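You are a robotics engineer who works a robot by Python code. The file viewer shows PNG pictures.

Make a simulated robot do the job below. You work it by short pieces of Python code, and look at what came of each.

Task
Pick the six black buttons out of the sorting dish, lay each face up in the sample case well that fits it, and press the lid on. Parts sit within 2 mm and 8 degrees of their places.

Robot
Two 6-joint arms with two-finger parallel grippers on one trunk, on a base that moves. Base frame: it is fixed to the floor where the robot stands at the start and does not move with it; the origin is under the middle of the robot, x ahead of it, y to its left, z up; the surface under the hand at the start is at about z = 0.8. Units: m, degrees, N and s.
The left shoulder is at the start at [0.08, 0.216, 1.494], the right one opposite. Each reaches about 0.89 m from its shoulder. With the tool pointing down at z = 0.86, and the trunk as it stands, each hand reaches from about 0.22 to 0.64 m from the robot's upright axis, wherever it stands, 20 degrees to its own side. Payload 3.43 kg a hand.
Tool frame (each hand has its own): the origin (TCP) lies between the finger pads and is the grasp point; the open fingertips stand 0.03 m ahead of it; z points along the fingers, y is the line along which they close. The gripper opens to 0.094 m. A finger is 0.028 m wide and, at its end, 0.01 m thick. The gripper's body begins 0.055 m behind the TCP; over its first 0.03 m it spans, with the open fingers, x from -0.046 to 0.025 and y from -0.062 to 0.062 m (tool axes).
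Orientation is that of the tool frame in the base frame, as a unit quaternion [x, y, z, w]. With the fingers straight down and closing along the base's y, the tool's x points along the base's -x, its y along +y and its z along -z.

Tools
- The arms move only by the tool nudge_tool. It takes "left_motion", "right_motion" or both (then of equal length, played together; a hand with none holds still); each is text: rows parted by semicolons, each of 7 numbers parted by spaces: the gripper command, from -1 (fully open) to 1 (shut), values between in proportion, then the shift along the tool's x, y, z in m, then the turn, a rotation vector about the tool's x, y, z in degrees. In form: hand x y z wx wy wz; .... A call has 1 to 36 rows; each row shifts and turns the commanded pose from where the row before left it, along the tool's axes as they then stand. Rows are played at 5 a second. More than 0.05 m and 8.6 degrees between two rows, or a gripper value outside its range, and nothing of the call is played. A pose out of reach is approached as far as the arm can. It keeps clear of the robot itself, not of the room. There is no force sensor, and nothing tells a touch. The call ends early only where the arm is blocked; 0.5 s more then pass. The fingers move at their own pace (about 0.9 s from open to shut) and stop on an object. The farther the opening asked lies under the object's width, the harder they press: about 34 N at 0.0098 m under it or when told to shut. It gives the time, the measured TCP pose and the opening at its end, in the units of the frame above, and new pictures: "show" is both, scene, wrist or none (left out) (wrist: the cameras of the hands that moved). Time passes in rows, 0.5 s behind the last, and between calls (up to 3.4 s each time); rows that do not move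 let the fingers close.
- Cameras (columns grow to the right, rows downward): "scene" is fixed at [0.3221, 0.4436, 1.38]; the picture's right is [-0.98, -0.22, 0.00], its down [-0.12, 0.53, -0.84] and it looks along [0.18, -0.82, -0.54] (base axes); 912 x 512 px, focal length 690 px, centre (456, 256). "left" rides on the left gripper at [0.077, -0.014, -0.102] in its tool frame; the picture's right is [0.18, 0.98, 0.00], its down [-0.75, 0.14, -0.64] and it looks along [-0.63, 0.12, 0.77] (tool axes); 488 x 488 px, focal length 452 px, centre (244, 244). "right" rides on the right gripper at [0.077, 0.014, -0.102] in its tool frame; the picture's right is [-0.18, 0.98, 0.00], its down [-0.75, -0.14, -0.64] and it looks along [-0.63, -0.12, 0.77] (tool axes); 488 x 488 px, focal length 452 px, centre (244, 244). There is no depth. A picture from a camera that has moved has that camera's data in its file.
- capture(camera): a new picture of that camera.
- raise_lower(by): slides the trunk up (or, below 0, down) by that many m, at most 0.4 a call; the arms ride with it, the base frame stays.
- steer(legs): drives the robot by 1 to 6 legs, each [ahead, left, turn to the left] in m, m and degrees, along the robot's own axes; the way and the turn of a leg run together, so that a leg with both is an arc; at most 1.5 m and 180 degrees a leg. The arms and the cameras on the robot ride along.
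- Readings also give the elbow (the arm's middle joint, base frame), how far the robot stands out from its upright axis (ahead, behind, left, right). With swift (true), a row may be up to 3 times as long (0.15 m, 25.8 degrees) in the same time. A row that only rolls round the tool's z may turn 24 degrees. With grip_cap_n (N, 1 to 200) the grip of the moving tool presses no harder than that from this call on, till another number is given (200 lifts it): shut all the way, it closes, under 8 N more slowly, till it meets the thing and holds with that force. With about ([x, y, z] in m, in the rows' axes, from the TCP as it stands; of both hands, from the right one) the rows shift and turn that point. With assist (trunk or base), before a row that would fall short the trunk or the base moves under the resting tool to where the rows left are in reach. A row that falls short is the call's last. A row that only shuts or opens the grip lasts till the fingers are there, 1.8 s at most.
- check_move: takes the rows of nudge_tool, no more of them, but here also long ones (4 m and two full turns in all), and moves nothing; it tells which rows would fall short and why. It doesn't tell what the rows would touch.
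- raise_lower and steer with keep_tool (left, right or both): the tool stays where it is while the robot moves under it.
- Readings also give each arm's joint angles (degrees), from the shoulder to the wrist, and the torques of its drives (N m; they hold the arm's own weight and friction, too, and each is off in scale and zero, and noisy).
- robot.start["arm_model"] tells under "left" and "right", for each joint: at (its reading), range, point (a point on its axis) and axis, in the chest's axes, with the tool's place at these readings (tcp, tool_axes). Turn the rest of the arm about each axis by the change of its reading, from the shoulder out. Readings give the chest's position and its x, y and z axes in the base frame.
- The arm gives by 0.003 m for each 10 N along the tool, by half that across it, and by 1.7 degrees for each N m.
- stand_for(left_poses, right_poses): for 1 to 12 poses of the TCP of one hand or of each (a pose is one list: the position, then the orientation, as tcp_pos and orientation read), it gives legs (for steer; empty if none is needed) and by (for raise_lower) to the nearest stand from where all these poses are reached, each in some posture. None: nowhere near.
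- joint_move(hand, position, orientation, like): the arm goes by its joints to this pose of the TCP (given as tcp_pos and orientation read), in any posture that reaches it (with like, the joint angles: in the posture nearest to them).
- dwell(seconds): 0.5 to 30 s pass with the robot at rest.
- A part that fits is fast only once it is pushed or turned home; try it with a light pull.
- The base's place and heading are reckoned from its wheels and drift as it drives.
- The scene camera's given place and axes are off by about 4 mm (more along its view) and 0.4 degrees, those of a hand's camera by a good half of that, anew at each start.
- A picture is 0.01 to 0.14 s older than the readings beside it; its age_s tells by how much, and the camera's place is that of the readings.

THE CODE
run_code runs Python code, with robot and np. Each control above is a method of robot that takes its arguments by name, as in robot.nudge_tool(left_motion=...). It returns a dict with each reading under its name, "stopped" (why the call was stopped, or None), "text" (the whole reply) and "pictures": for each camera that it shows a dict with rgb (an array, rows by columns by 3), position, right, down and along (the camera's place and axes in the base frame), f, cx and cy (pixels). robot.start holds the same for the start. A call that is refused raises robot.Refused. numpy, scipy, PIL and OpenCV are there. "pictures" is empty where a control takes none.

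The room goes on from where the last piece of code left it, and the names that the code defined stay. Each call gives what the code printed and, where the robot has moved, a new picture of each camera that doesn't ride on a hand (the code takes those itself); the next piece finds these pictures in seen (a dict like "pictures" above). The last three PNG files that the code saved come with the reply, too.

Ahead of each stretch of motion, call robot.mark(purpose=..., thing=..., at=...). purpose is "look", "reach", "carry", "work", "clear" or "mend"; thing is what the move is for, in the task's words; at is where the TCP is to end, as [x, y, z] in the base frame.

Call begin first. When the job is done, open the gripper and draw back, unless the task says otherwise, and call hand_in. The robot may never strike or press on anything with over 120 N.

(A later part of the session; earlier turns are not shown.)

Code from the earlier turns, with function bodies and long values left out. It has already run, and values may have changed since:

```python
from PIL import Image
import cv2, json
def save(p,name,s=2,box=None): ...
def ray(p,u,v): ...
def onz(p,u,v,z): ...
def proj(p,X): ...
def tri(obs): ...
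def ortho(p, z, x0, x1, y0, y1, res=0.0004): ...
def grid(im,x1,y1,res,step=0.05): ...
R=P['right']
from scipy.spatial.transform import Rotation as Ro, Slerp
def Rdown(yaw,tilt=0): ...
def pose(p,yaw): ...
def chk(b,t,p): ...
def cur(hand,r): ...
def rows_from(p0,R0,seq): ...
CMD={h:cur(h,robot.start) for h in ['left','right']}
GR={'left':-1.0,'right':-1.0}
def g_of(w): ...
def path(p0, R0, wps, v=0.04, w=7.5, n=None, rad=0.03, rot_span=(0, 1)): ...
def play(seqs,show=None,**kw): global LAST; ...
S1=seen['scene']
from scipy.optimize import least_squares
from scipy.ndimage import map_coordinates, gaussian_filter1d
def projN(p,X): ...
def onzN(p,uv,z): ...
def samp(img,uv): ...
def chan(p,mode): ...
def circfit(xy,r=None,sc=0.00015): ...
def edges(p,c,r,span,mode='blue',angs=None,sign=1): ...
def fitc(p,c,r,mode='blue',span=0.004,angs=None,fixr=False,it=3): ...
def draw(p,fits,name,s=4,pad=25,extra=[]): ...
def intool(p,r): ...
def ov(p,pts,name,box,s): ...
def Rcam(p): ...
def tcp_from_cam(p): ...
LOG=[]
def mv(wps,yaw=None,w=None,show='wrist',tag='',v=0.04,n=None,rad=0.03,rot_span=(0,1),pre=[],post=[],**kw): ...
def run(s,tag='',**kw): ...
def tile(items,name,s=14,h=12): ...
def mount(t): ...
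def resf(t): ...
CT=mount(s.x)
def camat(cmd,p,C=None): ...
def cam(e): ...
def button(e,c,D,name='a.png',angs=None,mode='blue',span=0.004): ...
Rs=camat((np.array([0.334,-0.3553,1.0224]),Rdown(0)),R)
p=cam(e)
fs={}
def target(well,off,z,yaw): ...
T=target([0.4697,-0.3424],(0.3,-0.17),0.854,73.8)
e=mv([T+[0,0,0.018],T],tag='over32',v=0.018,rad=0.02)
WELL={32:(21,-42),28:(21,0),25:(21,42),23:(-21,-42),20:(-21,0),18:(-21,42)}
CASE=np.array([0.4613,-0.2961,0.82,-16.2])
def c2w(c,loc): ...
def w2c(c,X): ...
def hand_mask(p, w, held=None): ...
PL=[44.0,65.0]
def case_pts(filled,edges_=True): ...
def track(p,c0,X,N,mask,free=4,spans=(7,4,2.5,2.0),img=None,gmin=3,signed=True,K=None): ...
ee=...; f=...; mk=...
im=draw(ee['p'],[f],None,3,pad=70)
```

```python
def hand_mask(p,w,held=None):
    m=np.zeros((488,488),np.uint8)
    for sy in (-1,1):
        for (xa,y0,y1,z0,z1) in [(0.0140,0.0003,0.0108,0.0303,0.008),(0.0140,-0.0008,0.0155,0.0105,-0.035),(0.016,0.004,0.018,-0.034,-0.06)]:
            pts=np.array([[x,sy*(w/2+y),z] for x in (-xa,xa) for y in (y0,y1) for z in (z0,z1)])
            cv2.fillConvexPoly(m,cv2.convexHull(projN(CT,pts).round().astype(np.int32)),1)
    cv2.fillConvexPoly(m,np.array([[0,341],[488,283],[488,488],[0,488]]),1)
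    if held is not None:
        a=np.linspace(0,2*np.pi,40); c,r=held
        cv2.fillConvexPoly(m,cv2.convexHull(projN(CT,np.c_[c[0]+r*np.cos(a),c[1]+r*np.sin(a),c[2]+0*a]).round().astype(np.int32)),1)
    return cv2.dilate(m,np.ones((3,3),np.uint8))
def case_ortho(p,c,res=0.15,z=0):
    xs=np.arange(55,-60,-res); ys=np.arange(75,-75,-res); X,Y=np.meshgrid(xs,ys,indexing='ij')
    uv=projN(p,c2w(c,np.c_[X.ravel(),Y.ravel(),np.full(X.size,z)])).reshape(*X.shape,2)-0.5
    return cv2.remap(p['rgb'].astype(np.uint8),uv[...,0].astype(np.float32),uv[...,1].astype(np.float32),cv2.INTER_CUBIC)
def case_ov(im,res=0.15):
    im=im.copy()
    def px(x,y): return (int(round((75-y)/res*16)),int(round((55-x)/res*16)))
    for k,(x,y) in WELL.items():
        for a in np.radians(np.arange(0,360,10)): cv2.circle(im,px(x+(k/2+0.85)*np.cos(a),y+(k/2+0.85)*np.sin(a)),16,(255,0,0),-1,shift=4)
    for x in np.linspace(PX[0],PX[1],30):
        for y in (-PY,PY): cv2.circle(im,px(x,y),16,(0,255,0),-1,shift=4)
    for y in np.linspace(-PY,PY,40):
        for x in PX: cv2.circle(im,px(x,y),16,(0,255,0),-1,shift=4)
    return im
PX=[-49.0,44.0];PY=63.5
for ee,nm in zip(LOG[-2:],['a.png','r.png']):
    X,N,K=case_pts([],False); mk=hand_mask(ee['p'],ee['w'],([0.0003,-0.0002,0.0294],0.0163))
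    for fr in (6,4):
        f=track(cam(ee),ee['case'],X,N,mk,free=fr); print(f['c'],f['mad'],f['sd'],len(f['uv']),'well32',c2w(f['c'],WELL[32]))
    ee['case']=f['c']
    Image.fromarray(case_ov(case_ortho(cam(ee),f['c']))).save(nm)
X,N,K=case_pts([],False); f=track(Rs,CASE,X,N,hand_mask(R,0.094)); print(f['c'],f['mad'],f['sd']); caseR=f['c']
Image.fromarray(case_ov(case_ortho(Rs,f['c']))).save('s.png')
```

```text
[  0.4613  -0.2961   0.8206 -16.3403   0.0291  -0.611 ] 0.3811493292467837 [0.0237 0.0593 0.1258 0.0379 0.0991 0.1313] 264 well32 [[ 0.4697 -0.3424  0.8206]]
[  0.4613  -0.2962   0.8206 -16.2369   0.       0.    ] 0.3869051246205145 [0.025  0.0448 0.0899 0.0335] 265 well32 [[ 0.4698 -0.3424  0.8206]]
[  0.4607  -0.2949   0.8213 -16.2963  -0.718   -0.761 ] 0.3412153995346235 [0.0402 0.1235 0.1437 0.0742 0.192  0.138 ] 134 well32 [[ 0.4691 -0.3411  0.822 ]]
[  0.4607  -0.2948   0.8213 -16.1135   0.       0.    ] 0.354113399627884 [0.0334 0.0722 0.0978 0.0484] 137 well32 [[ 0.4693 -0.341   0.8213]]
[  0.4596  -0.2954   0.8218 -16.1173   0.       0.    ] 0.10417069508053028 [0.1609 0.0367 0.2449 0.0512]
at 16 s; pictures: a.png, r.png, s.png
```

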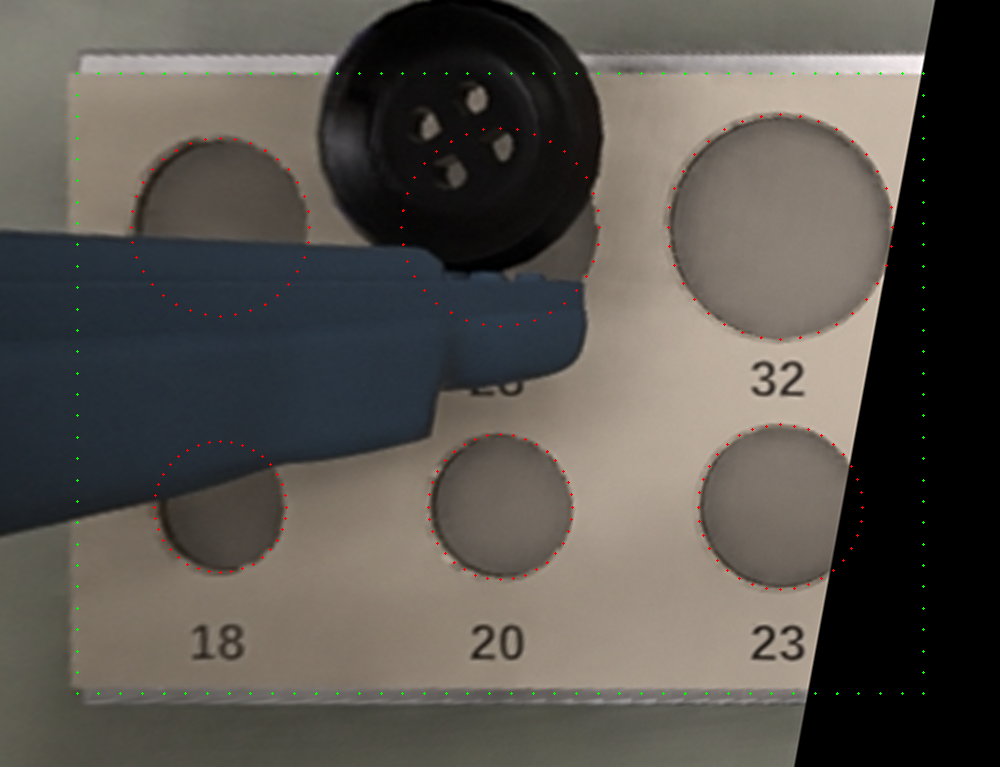

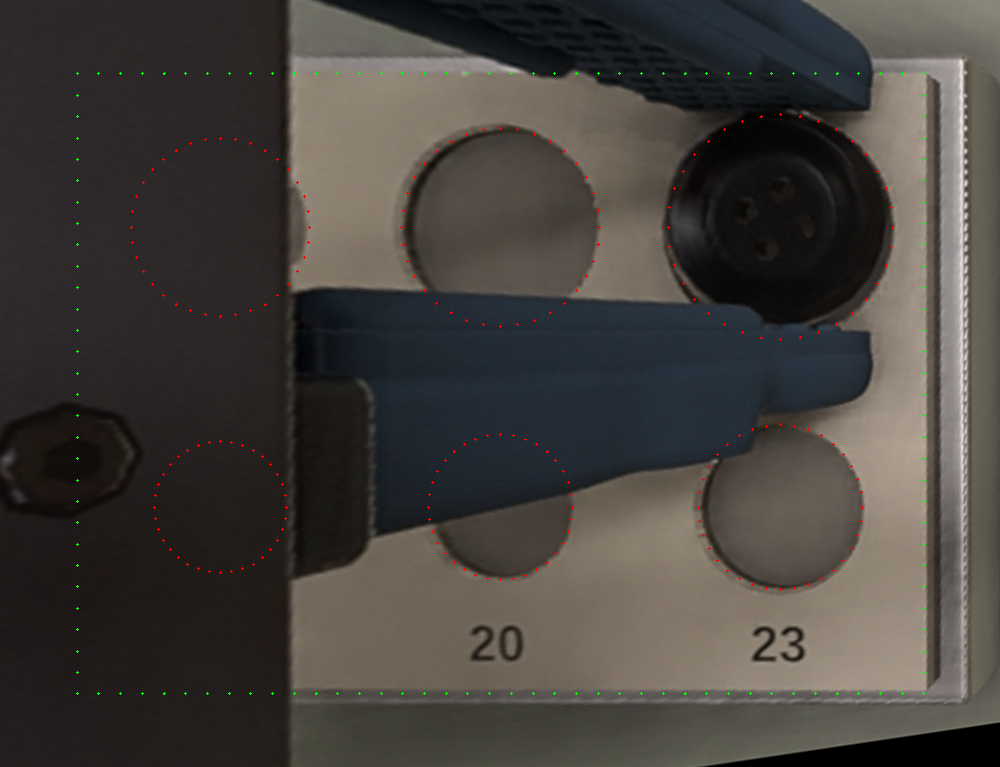

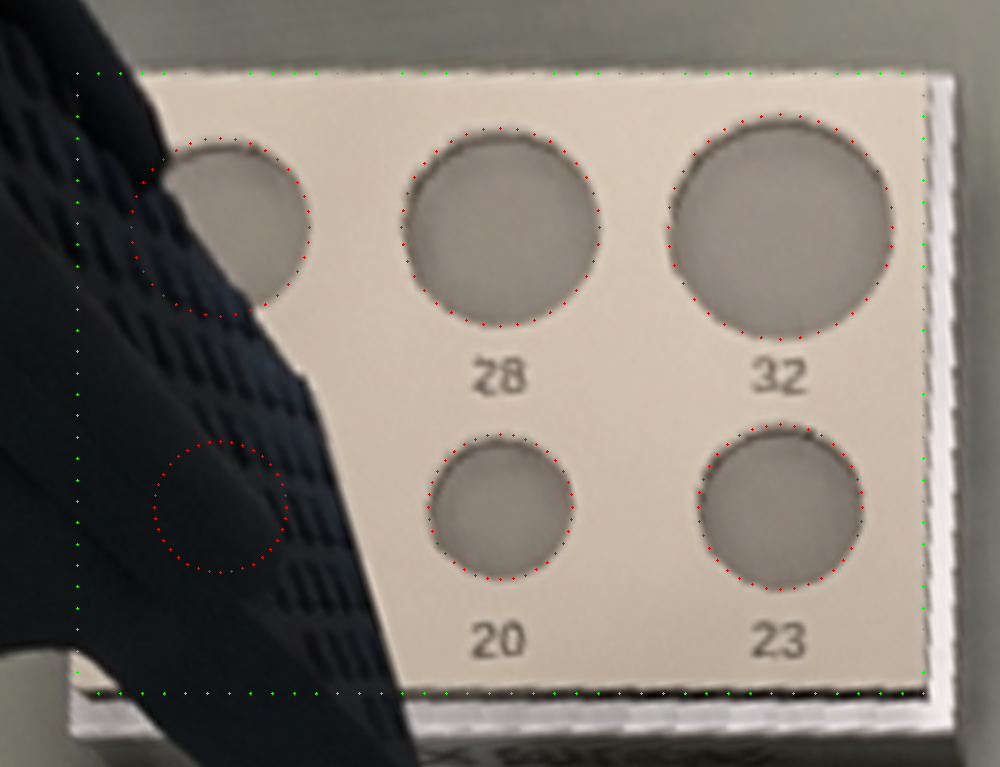

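```python
PAR=dict(ri=0.75,ch=0.5,x0=-48.3,x1=44.2,py=64.3)
def case_pts(p,c,filled=(),edges_=True,P_=None):
    P_=P_ or PAR; X=[];N=[];K=[]; cl=w2c(np.array(c[:4]),p['position'])
    for k,(x,y) in WELL.items():
        if k in filled: continue
        d=np.array([x,y])-cl[:2]; d/=np.linalg.norm(d)
        for a in np.radians(np.arange(0,360,5)):
            n=np.array([np.cos(a),np.sin(a)]); cs=n@d
            if cs>-0.1: r,z=k/2+P_['ri'],-P_['ch']
            elif cs<-0.6: r,z=k/2+P_['ri']+P_['ch'],0
            else: continue
            X.append([x+r*n[0],y+r*n[1],z]); N.append([*n,0]); K.append(k)
    if edges_:
        for sx,xx in ((-1,P_['x0']),(1,P_['x1'])):
            for y in np.arange(-61,62,2.): X.append([xx,y,0]); N.append([-sx,0,0]); K.append(sx)
            for x in np.arange(-45,42,2.): X.append([x,sx*P_['py'],0]); N.append([0,-sx,0]); K.append(2*sx)
    return np.array(X),np.array(N,float),np.array(K)
def fitcase(p,w,c0,filled=(),held=None,free=4,edges_=True,verbose=True):
    X,N,K=case_pts(p,c0,filled,False); mk=hand_mask(p,w,held); c=c0
    if len(X):
        f=track(p,c0,X,N,mk,free=3 if len(filled)>3 else free); c=f['c']
    X,N,K=case_pts(p,c,filled,edges_)
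    f=track(p,c,X,N,mk,free=free,spans=(2.0,1.8),K=K); f['K']=K[f['ok']]
    if verbose: print(' case',f['c'],'mad %.2f'%f['mad'],f['sd'].round(2),{int(k):(int((f['K']==k).sum()),round(float(np.median(f['res'][f['K']==k])),2)) for k in np.unique(f['K'])})
    return f
hb=([0.0003,-0.0002,0.0294],0.0163)
for ed in (False,True):
  for fr in (4,6):
    for p,w,c,h in [(Rs,0.094,caseR,None),(cam(LOG[-2]),0.0306,LOG[-2]['case'],hb),(cam(LOG[-1]),0.0306,LOG[-1]['case'],hb)]:
        f=fitcase(p,w,c,held=h,edges_=ed,free=fr)
    print('   -> well32',c2w(f['c'],WELL[32]))
f=fitcase(cam(e),0.0306,e['case'],held=hb)
Image.fromarray(draw(e['p'],[f],None,3,pad=20)).save('a.png')
fb=button(e,e['cmd'][0]-[0,0,0.0294],0.032,name='r.png',angs=np.r_[-55:56:3,125:236:3],mode='gray',span=0.0008)
fb=button(LOG[-2],LOG[-2]['cmd'][0]-[0,0,0.0294],0.032,name=None,angs=np.r_[-55:56:3,125:236:3],mode='gray',span=0.001)
```

```text
case [  0.4599  -0.2953   0.8219 -16.1224   0.       0.    ] mad 0.20 [0.19 0.05 0.29 0.06] {20: (59, 0.2), 23: (59, -0.09), 25: (28, 0.05), 28: (59, 0.1), 32: (60, 0.1)}
 case [  0.4613  -0.296    0.8207 -16.2017   0.       0.    ] mad 0.40 [0.03 0.06 0.11 0.04] {18: (30, 0.45), 20: (55, 0.3), 23: (47, 0.4), 25: (33, -0.1), 28: (8, 0.8), 32: (50, 0.3)}
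 case [  0.4607  -0.2946   0.8214 -16.0522   0.       0.    ] mad 0.31 [0.04 0.07 0.1  0.05] {20: (17, 0.21), 23: (47, 0.4), 28: (46, 0.24), 32: (8, 0.09)}
   -> well32 [[ 0.4693 -0.3408  0.8214]]
 case [  0.4591  -0.2954   0.823  -16.2399  -0.2545   0.543 ] mad 0.10 [0.28 0.05 0.41 0.08 0.16 0.16] {20: (59, 0.1), 23: (59, -0.0), 25: (28, 0.1), 28: (59, 0.0), 32: (60, 0.0)}
 case [  0.4613  -0.2959   0.8206 -16.2845  -0.0568  -0.6151] mad 0.32 [0.03 0.06 0.12 0.04 0.1  0.12] {18: (30, 0.35), 20: (55, 0.3), 23: (47, 0.3), 25: (33, 0.28), 28: (8, 0.68), 32: (50, 0.32)}
 case [  0.4606  -0.2947   0.8214 -16.1388  -0.8536  -0.6264] mad 0.23 [0.04 0.11 0.13 0.07 0.17 0.14] {20: (17, 0.64), 23: (48, 0.28), 28: (45, 0.17), 32: (5, 0.03)}
   -> well32 [[ 0.4691 -0.3409  0.8222]]
 case [  0.4593  -0.2955   0.8226 -16.095    0.       0.    ] mad 0.20 [0.12 0.04 0.18 0.05] {-2: (44, 0.45), -1: (38, 0.0), 1: (58, -0.2), 20: (59, 0.1), 23: (59, -0.1), 25: (28, 0.11), 28: (59, 0.09), 32: (60, 0.09)}
 case [  0.4614  -0.2958   0.8205 -16.2253   0.       0.    ] mad 0.30 [0.02 0.04 0.06 0.02] {-1: (54, -0.1), 1: (39, -0.1), 2: (17, 0.39), 18: (30, 0.4), 20: (55, 0.3), 23: (47, 0.49), 25: (33, -0.09), 28: (8, 0.74), 32: (51, 0.3)}
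 case [  0.4607  -0.2945   0.8215 -16.1356   0.       0.    ] mad 0.21 [0.02 0.04 0.06 0.03] {-2: (44, -0.11), -1: (45, 0.1), 1: (13, 0.22), 20: (17, 0.2), 23: (47, 0.59), 28: (46, 0.21), 32: (8, 0.06)}
   -> well32 [[ 0.4692 -0.3407  0.8215]]
 case [  0.4581  -0.2956   0.8246 -16.2707  -0.1234   0.952 ] mad 0.11 [0.19 0.04 0.3  0.06 0.11 0.12] {-2: (44, 0.2), -1: (37, 0.1), 1: (58, -0.04), 20: (59, 0.18), 23: (59, 0.0), 25: (28, 0.01), 28: (59, 0.0), 32: (60, 0.1)}
 case [  0.4613  -0.2958   0.8205 -16.2587  -0.0157  -0.4875] mad 0.29 [0.02 0.04 0.06 0.02 0.06 0.08] {-1: (54, 0.0), 1: (40, -0.09), 2: (17, -0.0), 18: (30, 0.39), 20: (55, 0.29), 23: (47, 0.3), 25: (33, 0.2), 28: (8, 0.74), 32: (50, 0.3)}
 case [  0.4607  -0.2947   0.8215 -16.1804  -0.4112  -0.2543] mad 0.20 [0.03 0.05 0.06 0.03 0.08 0.08] {-2: (44, -0.08), -1: (46, 0.09), 1: (13, 0.1), 20: (17, 0.28), 23: (48, 0.41), 28: (46, 0.19), 32: (7, 0.17)}
   -> well32 [[ 0.4691 -0.3409  0.8219]]
 case [  0.4607  -0.2945   0.8215 -16.1356   0.       0.    ] mad 0.21 [0.02 0.04 0.06 0.03] {-2: (44, -0.11), -1: (45, 0.1), 1: (13, 0.22), 20: (17, 0.2), 23: (47, 0.59), 28: (46, 0.21), 32: (8, 0.06)}
 button at [ 0.4699 -0.3426  0.8246] D 32.06 mad 0.17 in tool mm [ 0.4379 -0.4555 29.4   ]
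 button at [ 0.4841 -0.3223  0.8636] D 32.05 mad 0.07 in tool mm [ 0.2341 -0.1771 29.4   ]
at 16 s; pictures: a.png, r.png
```

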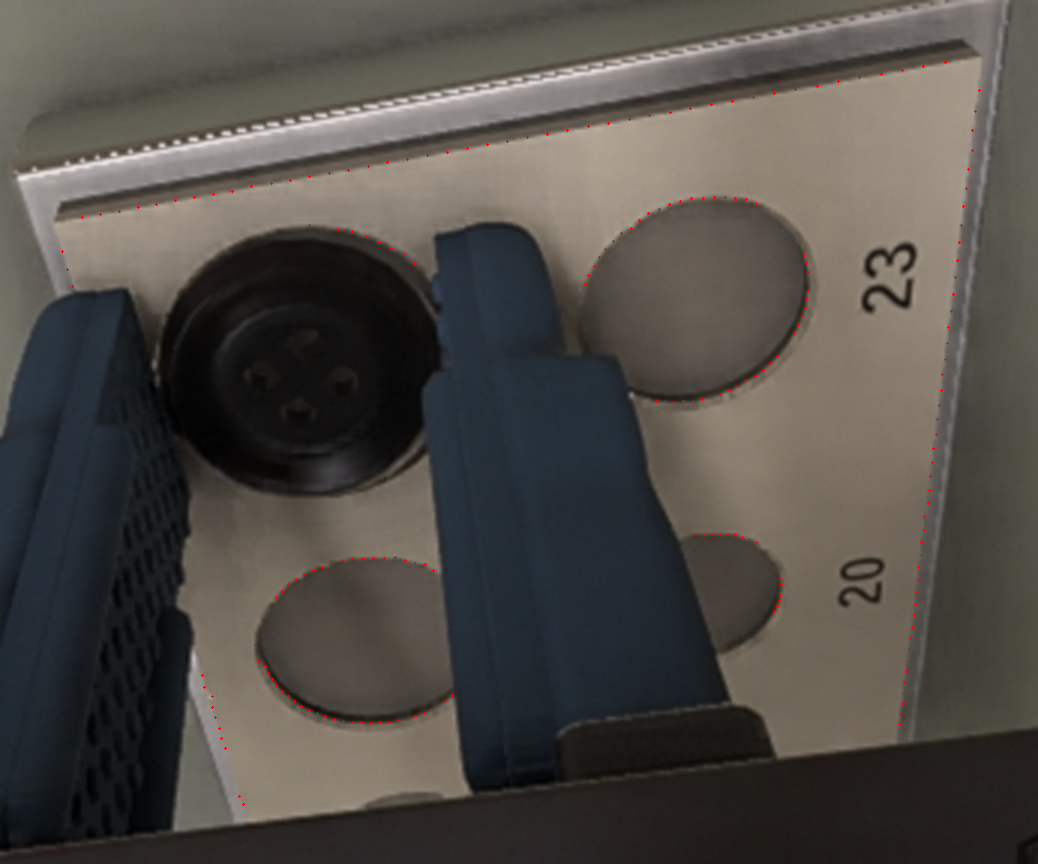

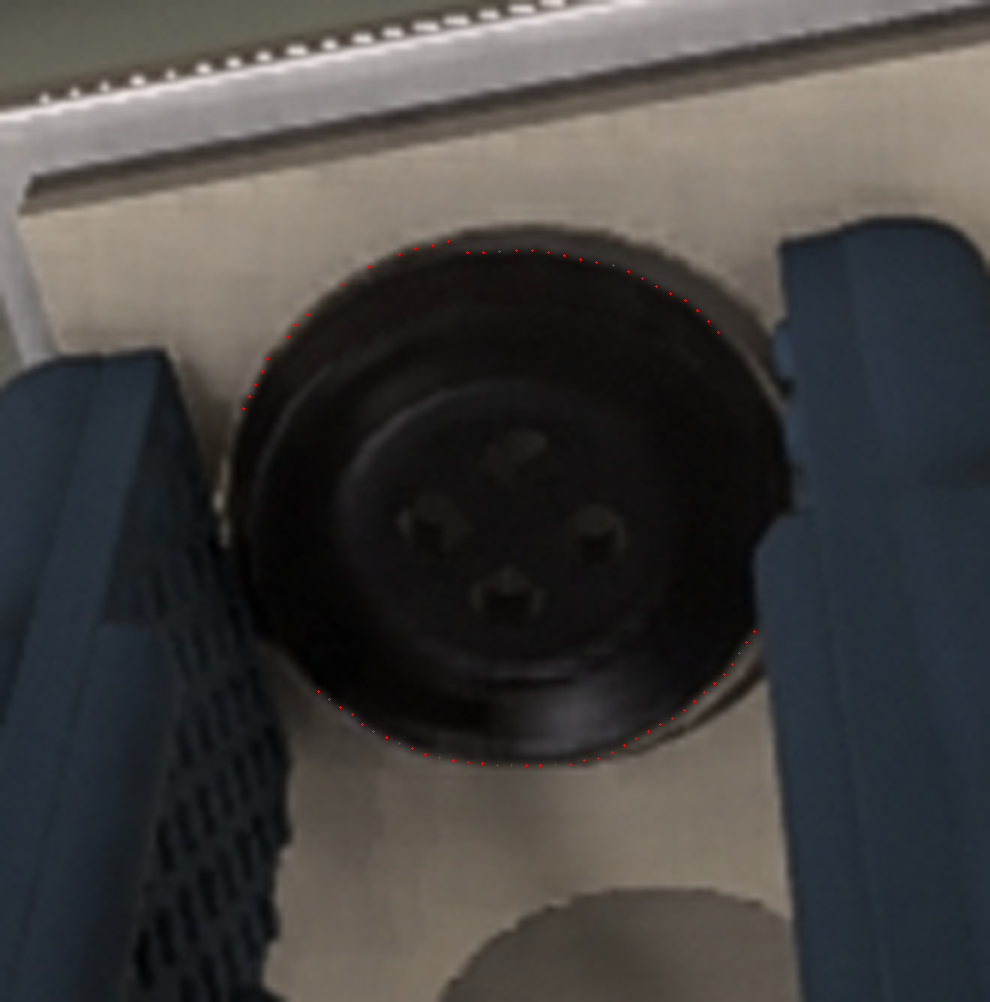

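```python
PAR['ri']=0.65
T=CMD['right'][0]+[-0.0005,0.0016,0]; T[2]=0.8524
e=mv([T],tag='set32',n=2)
f=fitcase(cam(e),e['w'],f['c'],held=hb); e['case']=f['c']
def offs(e,f,k,hb):
    t,Q=e['cmd']; b=t+Q.apply(hb[0]); wv=c2w(f['c'],WELL[k])[0]
    print(' well - button mm',((wv-b)*1000).round(2),' TCP above plate mm %.2f'%((t[2]-wv[2])*1000)); return wv-b
d=offs(e,f,32,hb)
save(e['p'],'a.png',8,(170,100,310,230))
```

```text
right n 2 stopped None pos [ 0.4703 -0.3405  0.8531] err mm [ 1.1796 -0.0355  0.7   ] rot err [-0.14  0.18  0.1 ] w 0.0306 t 16.6
 cam tcp [ 0.4696 -0.3394  0.8534] vs cmd mm [0.5282 1.0974 1.0466] [-0.07  0.11  0.05] tq [-0.14, 3.6, 0.17, 6.69, 0.21, -0.17, -0.06]
 case [  0.4604  -0.2946   0.8205 -16.1403   0.       0.    ] mad 0.22 [0.02 0.03 0.05 0.03] {-2: (44, -0.25), -1: (46, 0.01), 1: (8, 0.14), 20: (17, 0.02), 23: (48, 0.2), 25: (1, 0.49), 28: (47, 0.12), 32: (20, -0.31)}
 well - button mm [-0.35  0.05 -2.52]  TCP above plate mm 31.92
at 17 s; pictures: scene, a.png
```

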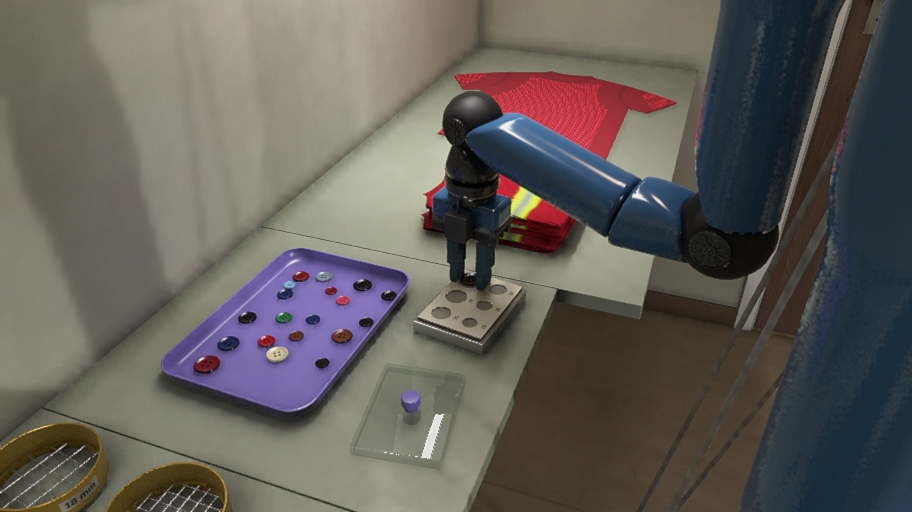

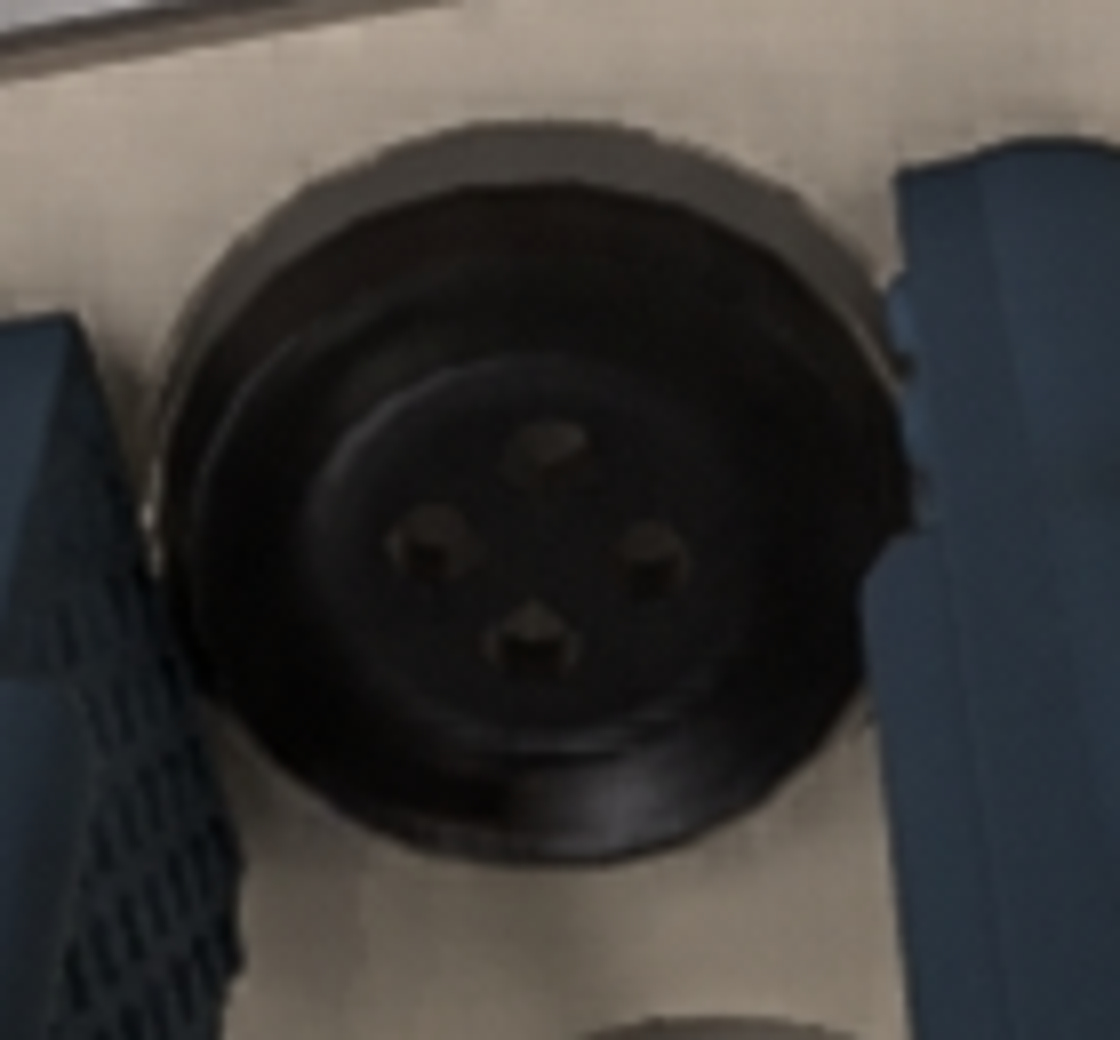

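```python
robot.mark(purpose='clear',thing='black button (32 mm)',at=[0.469,-0.3405,0.853])
t,Q=CMD['right']
e=run([(t+[-0.0002,0,0.0004],Q,g_of(0.038)),(t+[-0.0002,0,0.0004],Q,g_of(0.038))],'rel32')
f=fitcase(cam(e),e['w'],f['c'],filled=[32],held=([0.001,0,0.031],0.018)); e['case']=f['c']
save(e['p'],'a.png',8,(170,100,310,230)); save(e['s'],'s.png',10,(425,255,525,325))
```

```text
right n 2 stopped None pos [ 0.4697 -0.3388  0.8543] err mm [0.7796 1.6645 1.5   ] rot err [0.02 0.16 0.1 ] w 0.0376 t 17.3
 cam tcp [ 0.4692 -0.3391  0.8538] vs cmd mm [0.2753 1.4056 0.9658] [-0.12  0.14  0.05] tq [0.31, 5.16, 0.12, 6.9, -0.06, 0.19, -0.07]
 case [  0.461   -0.2949   0.8209 -16.1472   0.       0.    ] mad 0.20 [0.02 0.03 0.05 0.03] {-2: (44, -0.17), -1: (46, 0.08), 1: (18, 0.04), 20: (3, -0.08), 23: (37, -0.01), 25: (2, 0.44), 28: (57, 0.21)}
at 17 s; pictures: scene, a.png, s.png
```

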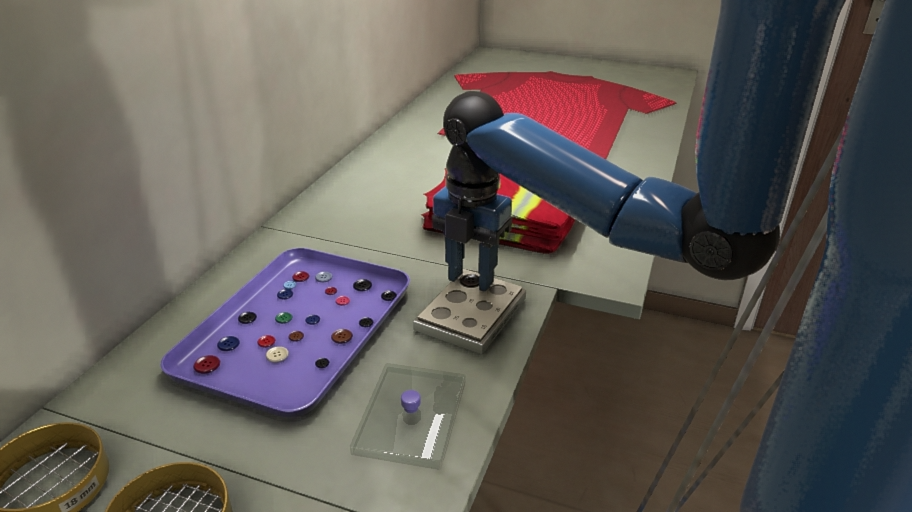

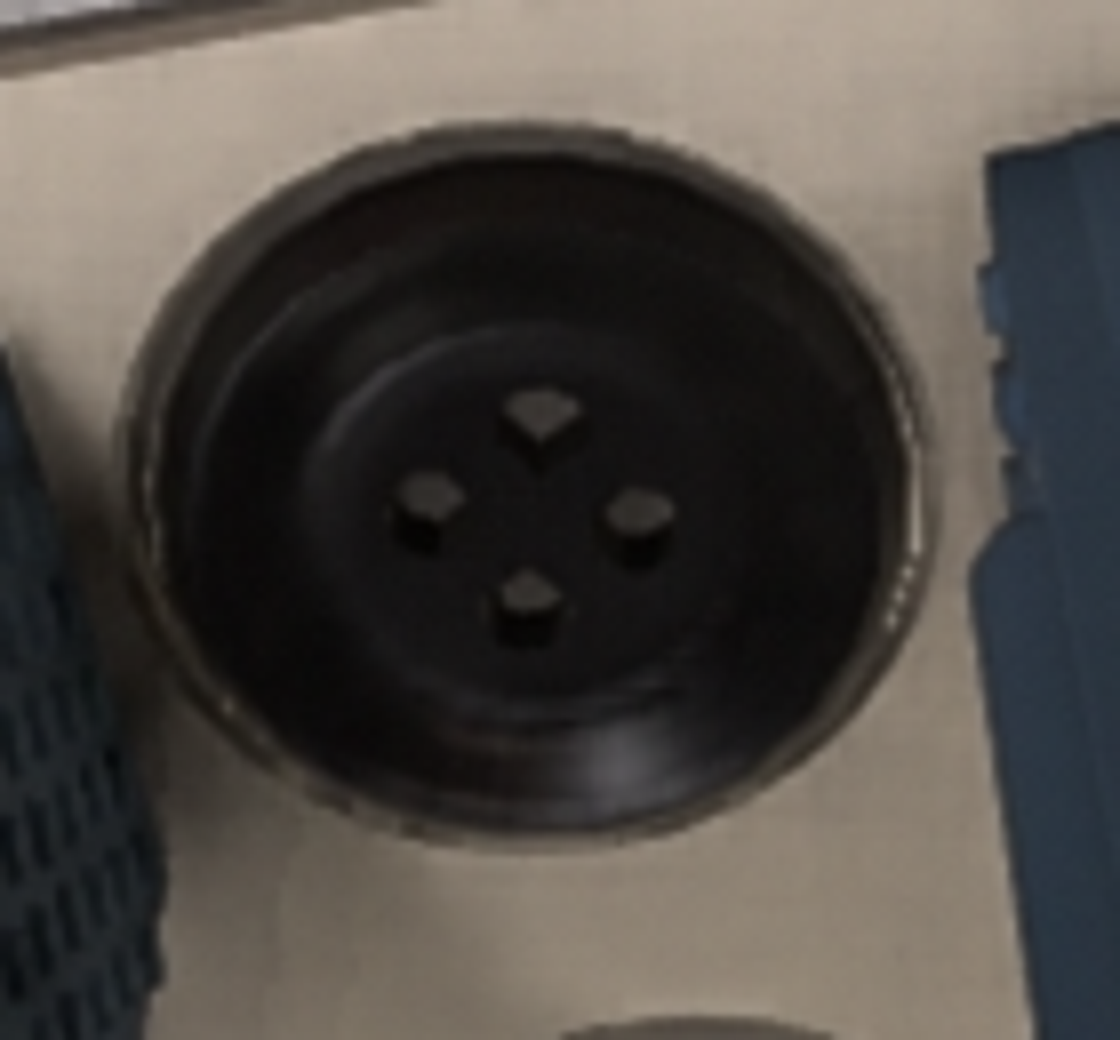

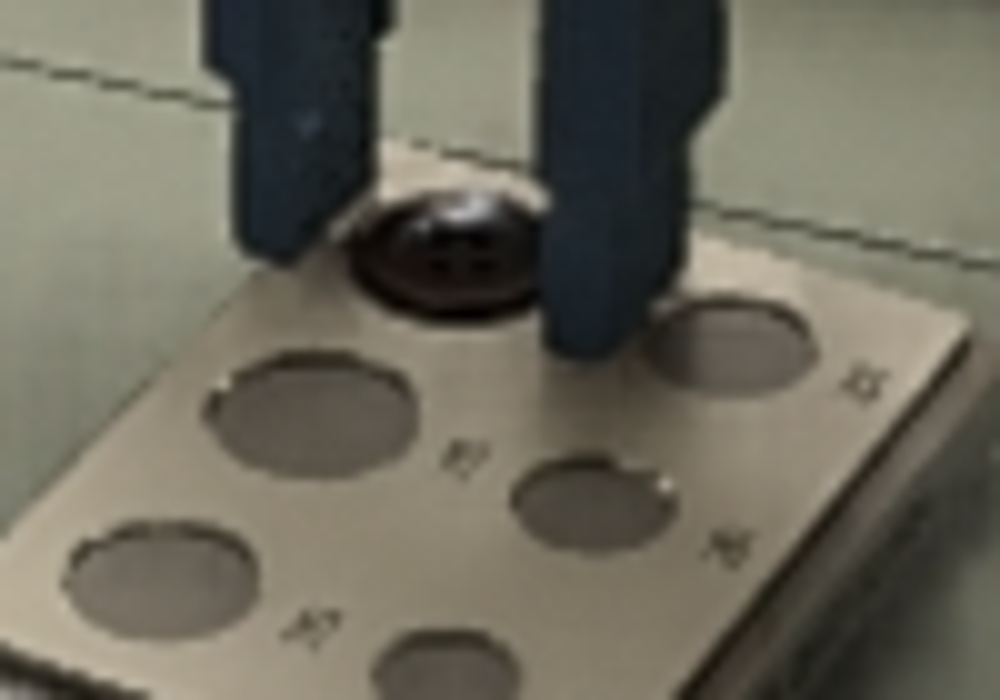

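```python
BS={}
for k,xy in {32:(0.658,-0.0967),28:(0.629,-0.324),25:(0.757,-0.217),23:(0.585,-0.307),20:(0.596,-0.242),18:(0.623,-0.153)}.items():
    f=fitc(S1,[*xy,0.804],k/2000); BS[k]=f['c']+[-0.0075,0.003,0]; print(k,BS[k],round(f['r']*2000,1))
pw=cam(LOG[3]); print(LOG[3]['tag'],onz(pw,178/2,412/2,0.804),onz(pw,8/2,433/2,0.804))
robot.mark(purpose='reach',thing='black button (28 mm)',at=[0.622,-0.321,0.833])
t=CMD['right'][0]; B=BS[28]
e=mv([t+[0,0,0.025],[B[0],B[1],0.876],[B[0],B[1],0.849]],73.8,w=0.037,tag='pre28',v=0.035,rad=0.02)
f=button(e,[B[0],B[1],0.804],0.028); save(e['p'],'r.png',2)
```

```text
32 [ 0.6507 -0.0937  0.804 ] 31.7
28 [ 0.6217 -0.3208  0.804 ] 27.3
25 [ 0.7491 -0.2149  0.804 ] 24.4
23 [ 0.5771 -0.3046  0.804 ] 22.5
20 [ 0.5888 -0.2402  0.804 ] 19.9
18 [ 0.6163 -0.1511  0.804 ] 17.5
way32 [ 0.5791 -0.3061  0.804 ] [ 0.6233 -0.3206  0.804 ]
right n 8 stopped None pos [ 0.6216 -0.3205  0.8487] err mm [-0.0752  0.2667 -0.3   ] rot err [-0.11  0.34  0.1 ] w 0.0377 t 19.3
 cam tcp [ 0.6233 -0.3186  0.8488] vs cmd mm [ 1.6112  2.1459 -0.2088] [-0.03  0.13 -0.  ] tq [0.88, 11.12, 0.24, 7.6, 0.07, 0.09, -0.09]
 button at [ 0.6232 -0.3189  0.804 ] D 28.08 mad 0.11 in tool mm [-2.2658 -0.9344 45.    ]
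at 19 s; pictures: scene, a.png, r.png
```

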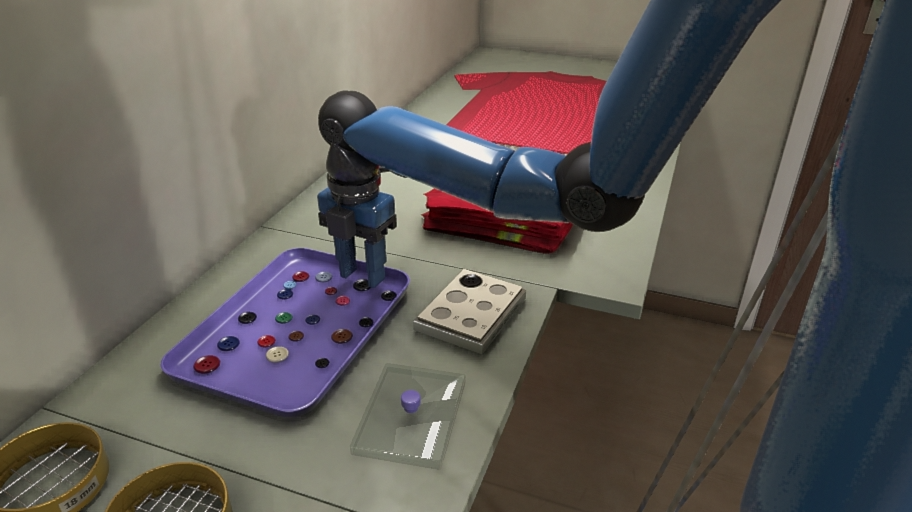

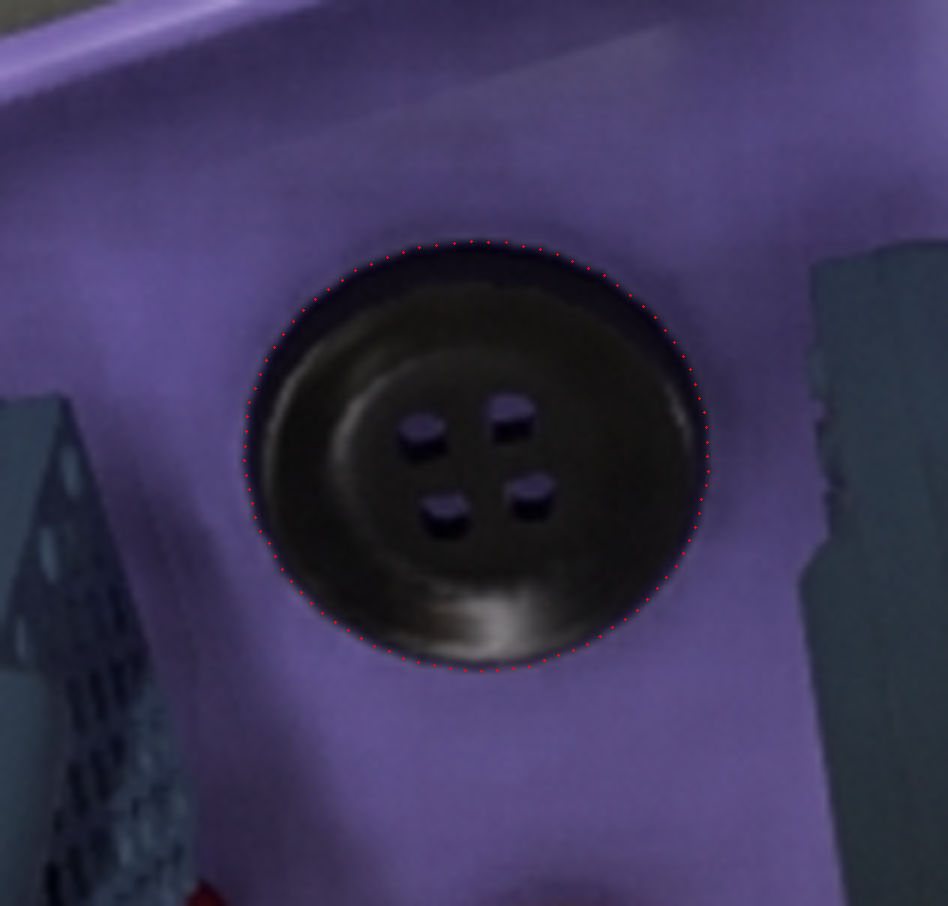

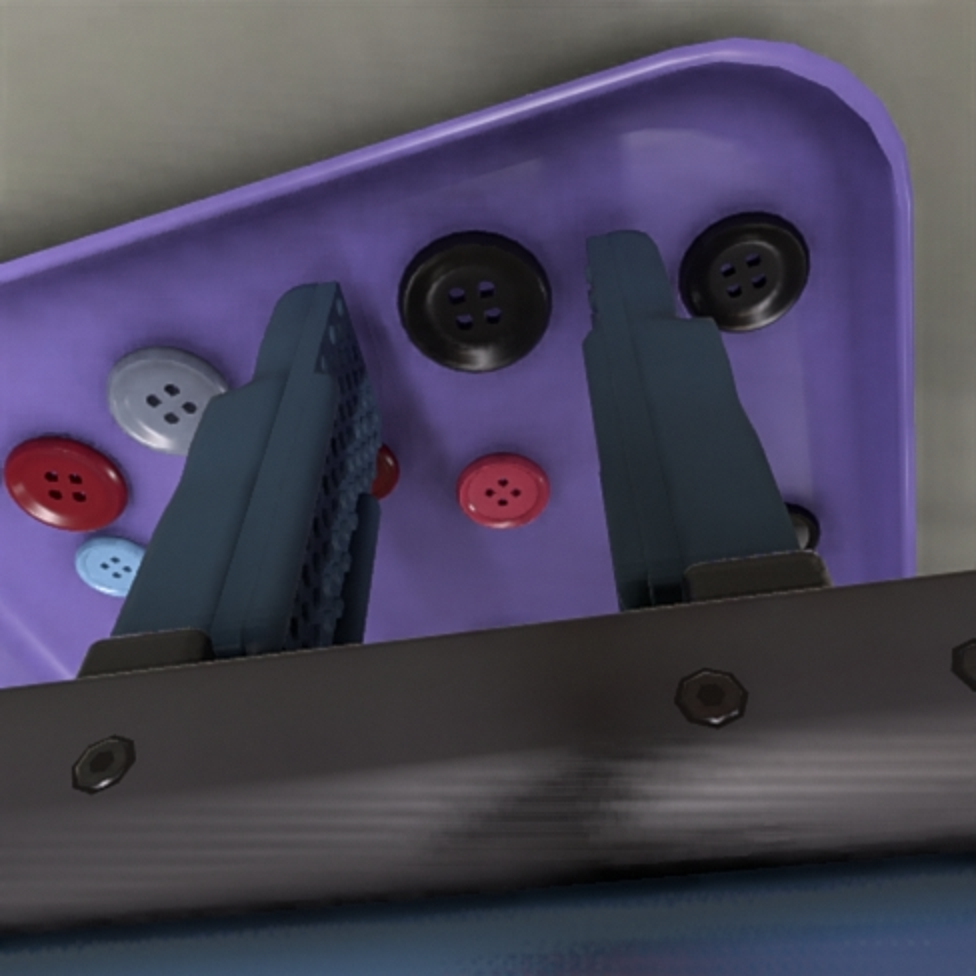

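```python
B23=button(e,onz(cam(e),744/2,272/2,0.804),0.023,name=None,angs=np.r_[30:330:4])['c']
def grab(xy,z,tag,cap=12):
    s=[(p,q,GR['right']) for p,q in path(*CMD['right'],[([xy[0],xy[1],z],CMD['right'][1])],v=0.007)]
    s+=[(s[-1][0],s[-1][1],GR['right']),(s[-1][0],s[-1][1],1.0)]
    return run(s,tag,grip_cap_n=cap)
ARC=np.r_[-55:56:3,125:236:3]
e=grab(f['c'],0.8333,'grip28')
fb=button(e,e['cmd'][0]-[0,0,0.0294],0.028,angs=ARC,span=0.003)
```

```text
button at [ 0.5784 -0.3033  0.804 ] D 22.64 mad 0.07 in tool mm [-4.6452 46.449  45.    ]
right n 6 stopped None pos [ 0.6236 -0.3198  0.834 ] err mm [ 0.3954 -0.9485  0.7   ] rot err [-0.16  0.02  0.03] w 0.0271 t 21.8
 cam tcp [ 0.6225 -0.3195  0.834 ] vs cmd mm [-0.6869 -0.6297  0.6613] [-0.12 -0.02  0.02] tq [0.34, 10.84, 0.17, 7.26, 0.01, -0.01, -0.04]
 button at [ 0.6233 -0.3189  0.8039] D 28.04 mad 0.07 in tool mm [ 0.007  -0.1037 29.4   ]
at 22 s; pictures: scene, a.png
```

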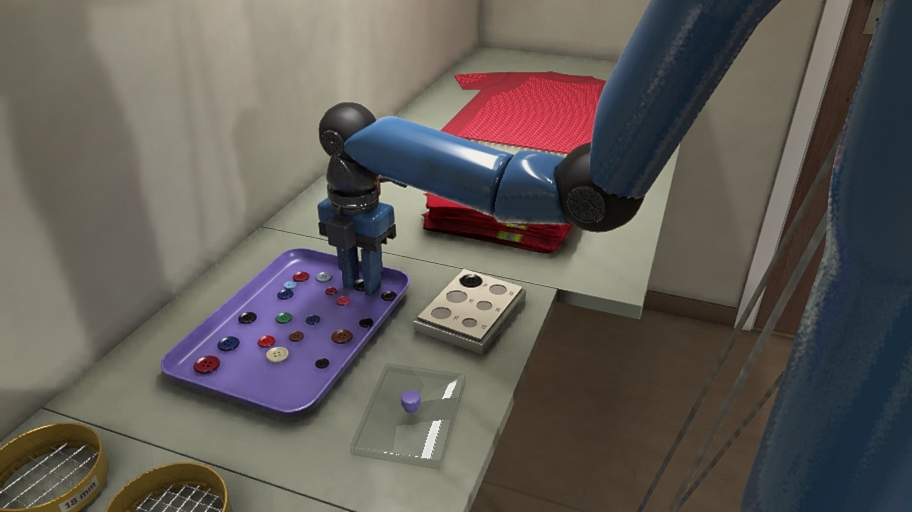

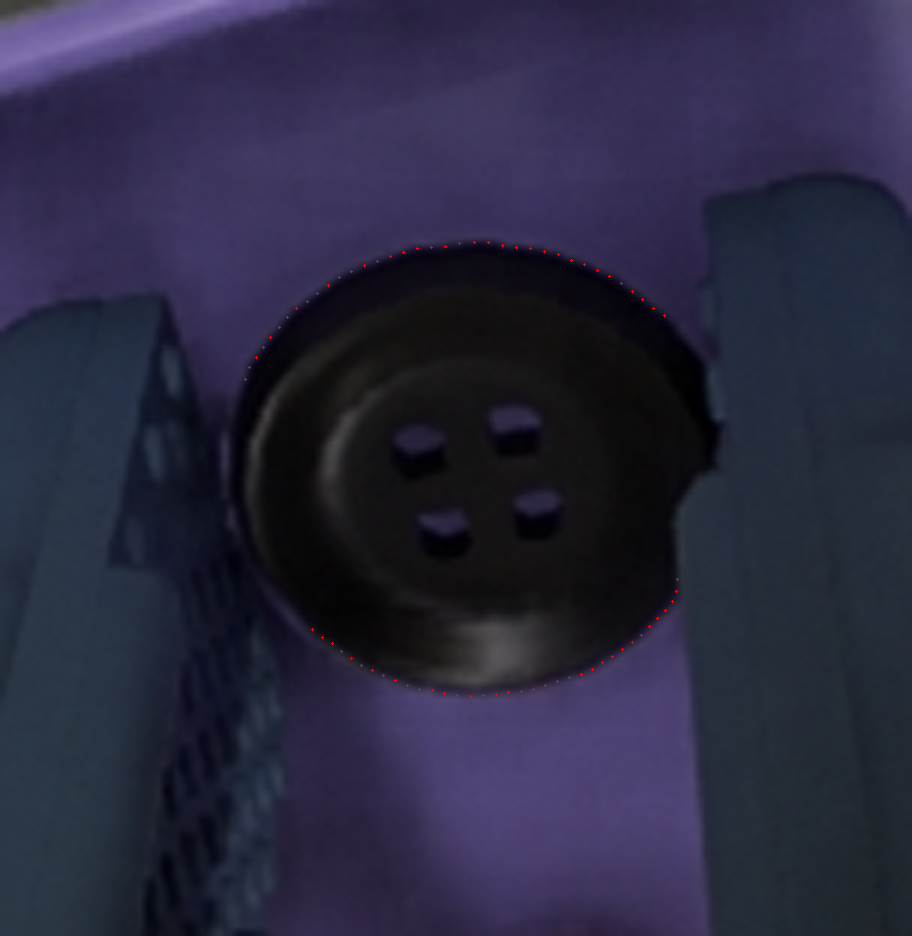

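```python
CASE=np.array([0.4608,-0.2948,0.821,-16.15,0,0]); FILLED=[32]
def held_of(e,fb,D):
    t,Q=e['cmd']; return (Q.inv().apply(fb['c']-t),D/2+0.0003)
def carry(k,hb,yaw,via=None,zl=0.876):
    wv=c2w(CASE,WELL[k])[0]; T=target(wv,hb[0][:2]*1000,0.8552,yaw); t=CMD['right'][0]
    robot.mark(purpose='carry',thing='black button (%d mm)'%k,at=[float(T[0]),float(T[1]),0.8525])
    e=mv([[t[0],t[1],zl],[T[0],T[1],zl],T],yaw,tag='over%d'%k,v=0.033,rad=0.02,post=[1.0],rot_span=(0.1,0.92))
    return e,check(e,k,hb)
def check(e,k,hb):
    f=fitcase(cam(e),e['w'],CASE,filled=FILLED,held=hb); e['case']=f['c']; d=offs(e,f,k,hb)
    a=np.linspace(0,2*np.pi,36); c,r=hb; ring=projN(CT,np.c_[c[0]+(r-0.0003)*np.cos(a),c[1]+(r-0.0003)*np.sin(a),c[2]+0*a])
    draw(e['p'],[f],'r.png',2,pad=30,extra=ring); ov(e['p'],ring,'a.png',(170,100,310,230),7)
    return d
hb=held_of(e,fb,0.028)
e,d=carry(28,hb,73.8)
```

```text
right n 9 stopped None pos [ 0.4814 -0.2997  0.8554] err mm [0.5264 0.9056 0.2   ] rot err [-0.18 -0.14 -0.06] w 0.0269 t 24.0
 cam tcp [ 0.4814 -0.2988  0.8555] vs cmd mm [0.5035 1.8001 0.3   ] [-0.14 -0.12  0.04] tq [0.4, 5.22, 0.0, 7.62, -0.02, -0.04, -0.04]
 case [  0.4605  -0.2951   0.8217 -16.1478   0.       0.    ] mad 0.30 [0.02 0.04 0.05 0.02] {-1: (49, -0.01), 1: (25, -0.37), 2: (20, 0.15), 18: (24, 0.3), 20: (52, 0.21), 23: (29, 0.41), 25: (41, 0.19), 28: (20, 0.3)}
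 well - button mm [-0.29 -0.35 -4.14]  TCP above plate mm 33.54
at 24 s; pictures: scene, r.png, a.png
```

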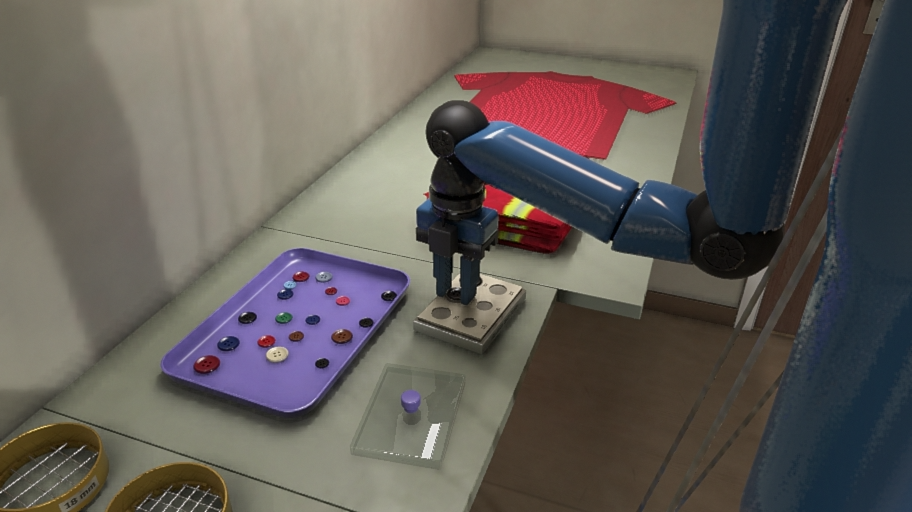

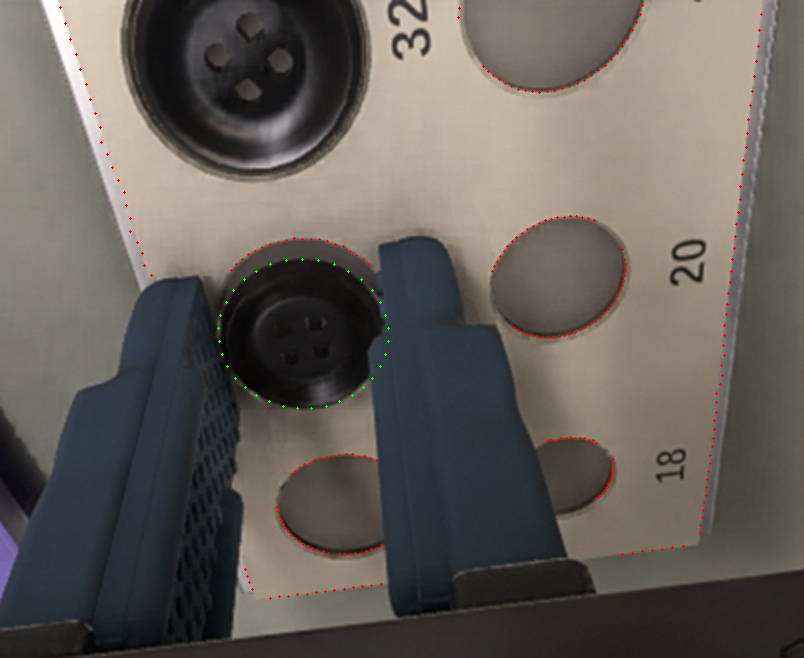

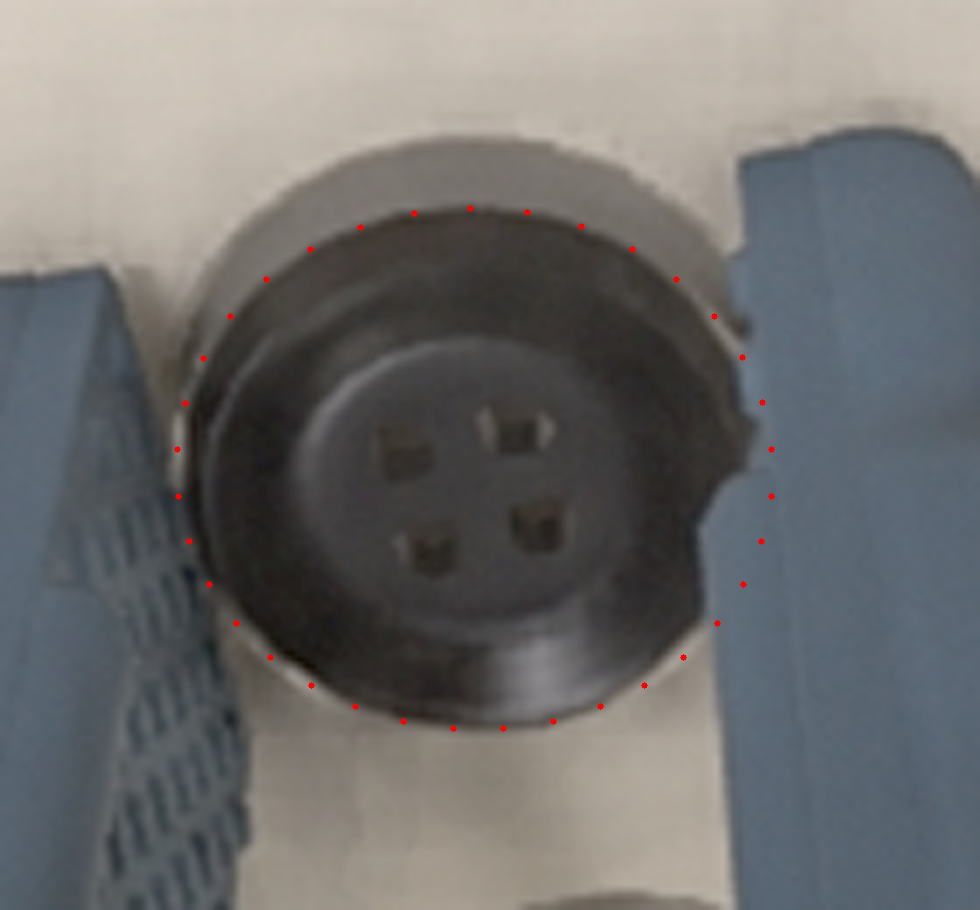

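```python
def setdown(e,d,k,hb,extra=0.006,tol=0.0005):
    t,Q=CMD['right']; T=t+[d[0],d[1],0]; T[2]=e['case'][2]+0.0318
    e=mv([T],tag='set%d'%k,n=2); d=check(e,k,hb)
    if np.hypot(d[0],d[1])>tol: print('NOT centred'); return e,d
    return release(e,k,extra),d
def release(e,k,extra=0.006):
    t,Q=CMD['right']; robot.mark(purpose='clear',thing='black button (%d mm)'%k,at=[float(x) for x in t])
    g=g_of(k/1000+extra); e=run([(t,Q,g),(t,Q,g)],'rel%d'%k); FILLED.append(k)
    save(e['p'],'a.png',7,(170,100,310,230)); save(e['s'],'s.png',9,(420,260,530,345)); return e
e,d=setdown(e,d,28,hb)
```

```text
right n 2 stopped None pos [ 0.4809 -0.2995  0.8543] err mm [0.3131 1.453  0.8373] rot err [-0.18 -0.14 -0.06] w 0.0269 t 24.6
 cam tcp [ 0.4811 -0.2989  0.8537] vs cmd mm [0.4687 2.0508 0.2668] [-0.14 -0.17  0.05] tq [0.74, 4.38, 0.08, 7.59, 0.01, 0.01, -0.06]
 case [  0.461   -0.2953   0.8213 -16.2008   0.       0.    ] mad 0.25 [0.02 0.04 0.05 0.02] {-1: (50, -0.11), 1: (15, -0.38), 2: (20, 0.09), 18: (23, 0.2), 20: (50, 0.24), 23: (29, 0.44), 25: (40, 0.22), 28: (19, 0.25)}
 well - button mm [ 0.47 -0.17 -2.8 ]  TCP above plate mm 32.20
right n 2 stopped None pos [ 0.4809 -0.2995  0.8541] err mm [0.3131 1.453  0.6373] rot err [-0.18 -0.14 -0.06] w 0.0339 t 25.6
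 cam tcp [ 0.4811 -0.299   0.8535] vs cmd mm [0.4744 1.944  0.0642] [-0.15 -0.17  0.05] tq [0.4, 4.87, 0.37, 7.41, -0.03, 0.02, -0.04]
at 26 s; pictures: scene, r.png, a.png, s.png
```

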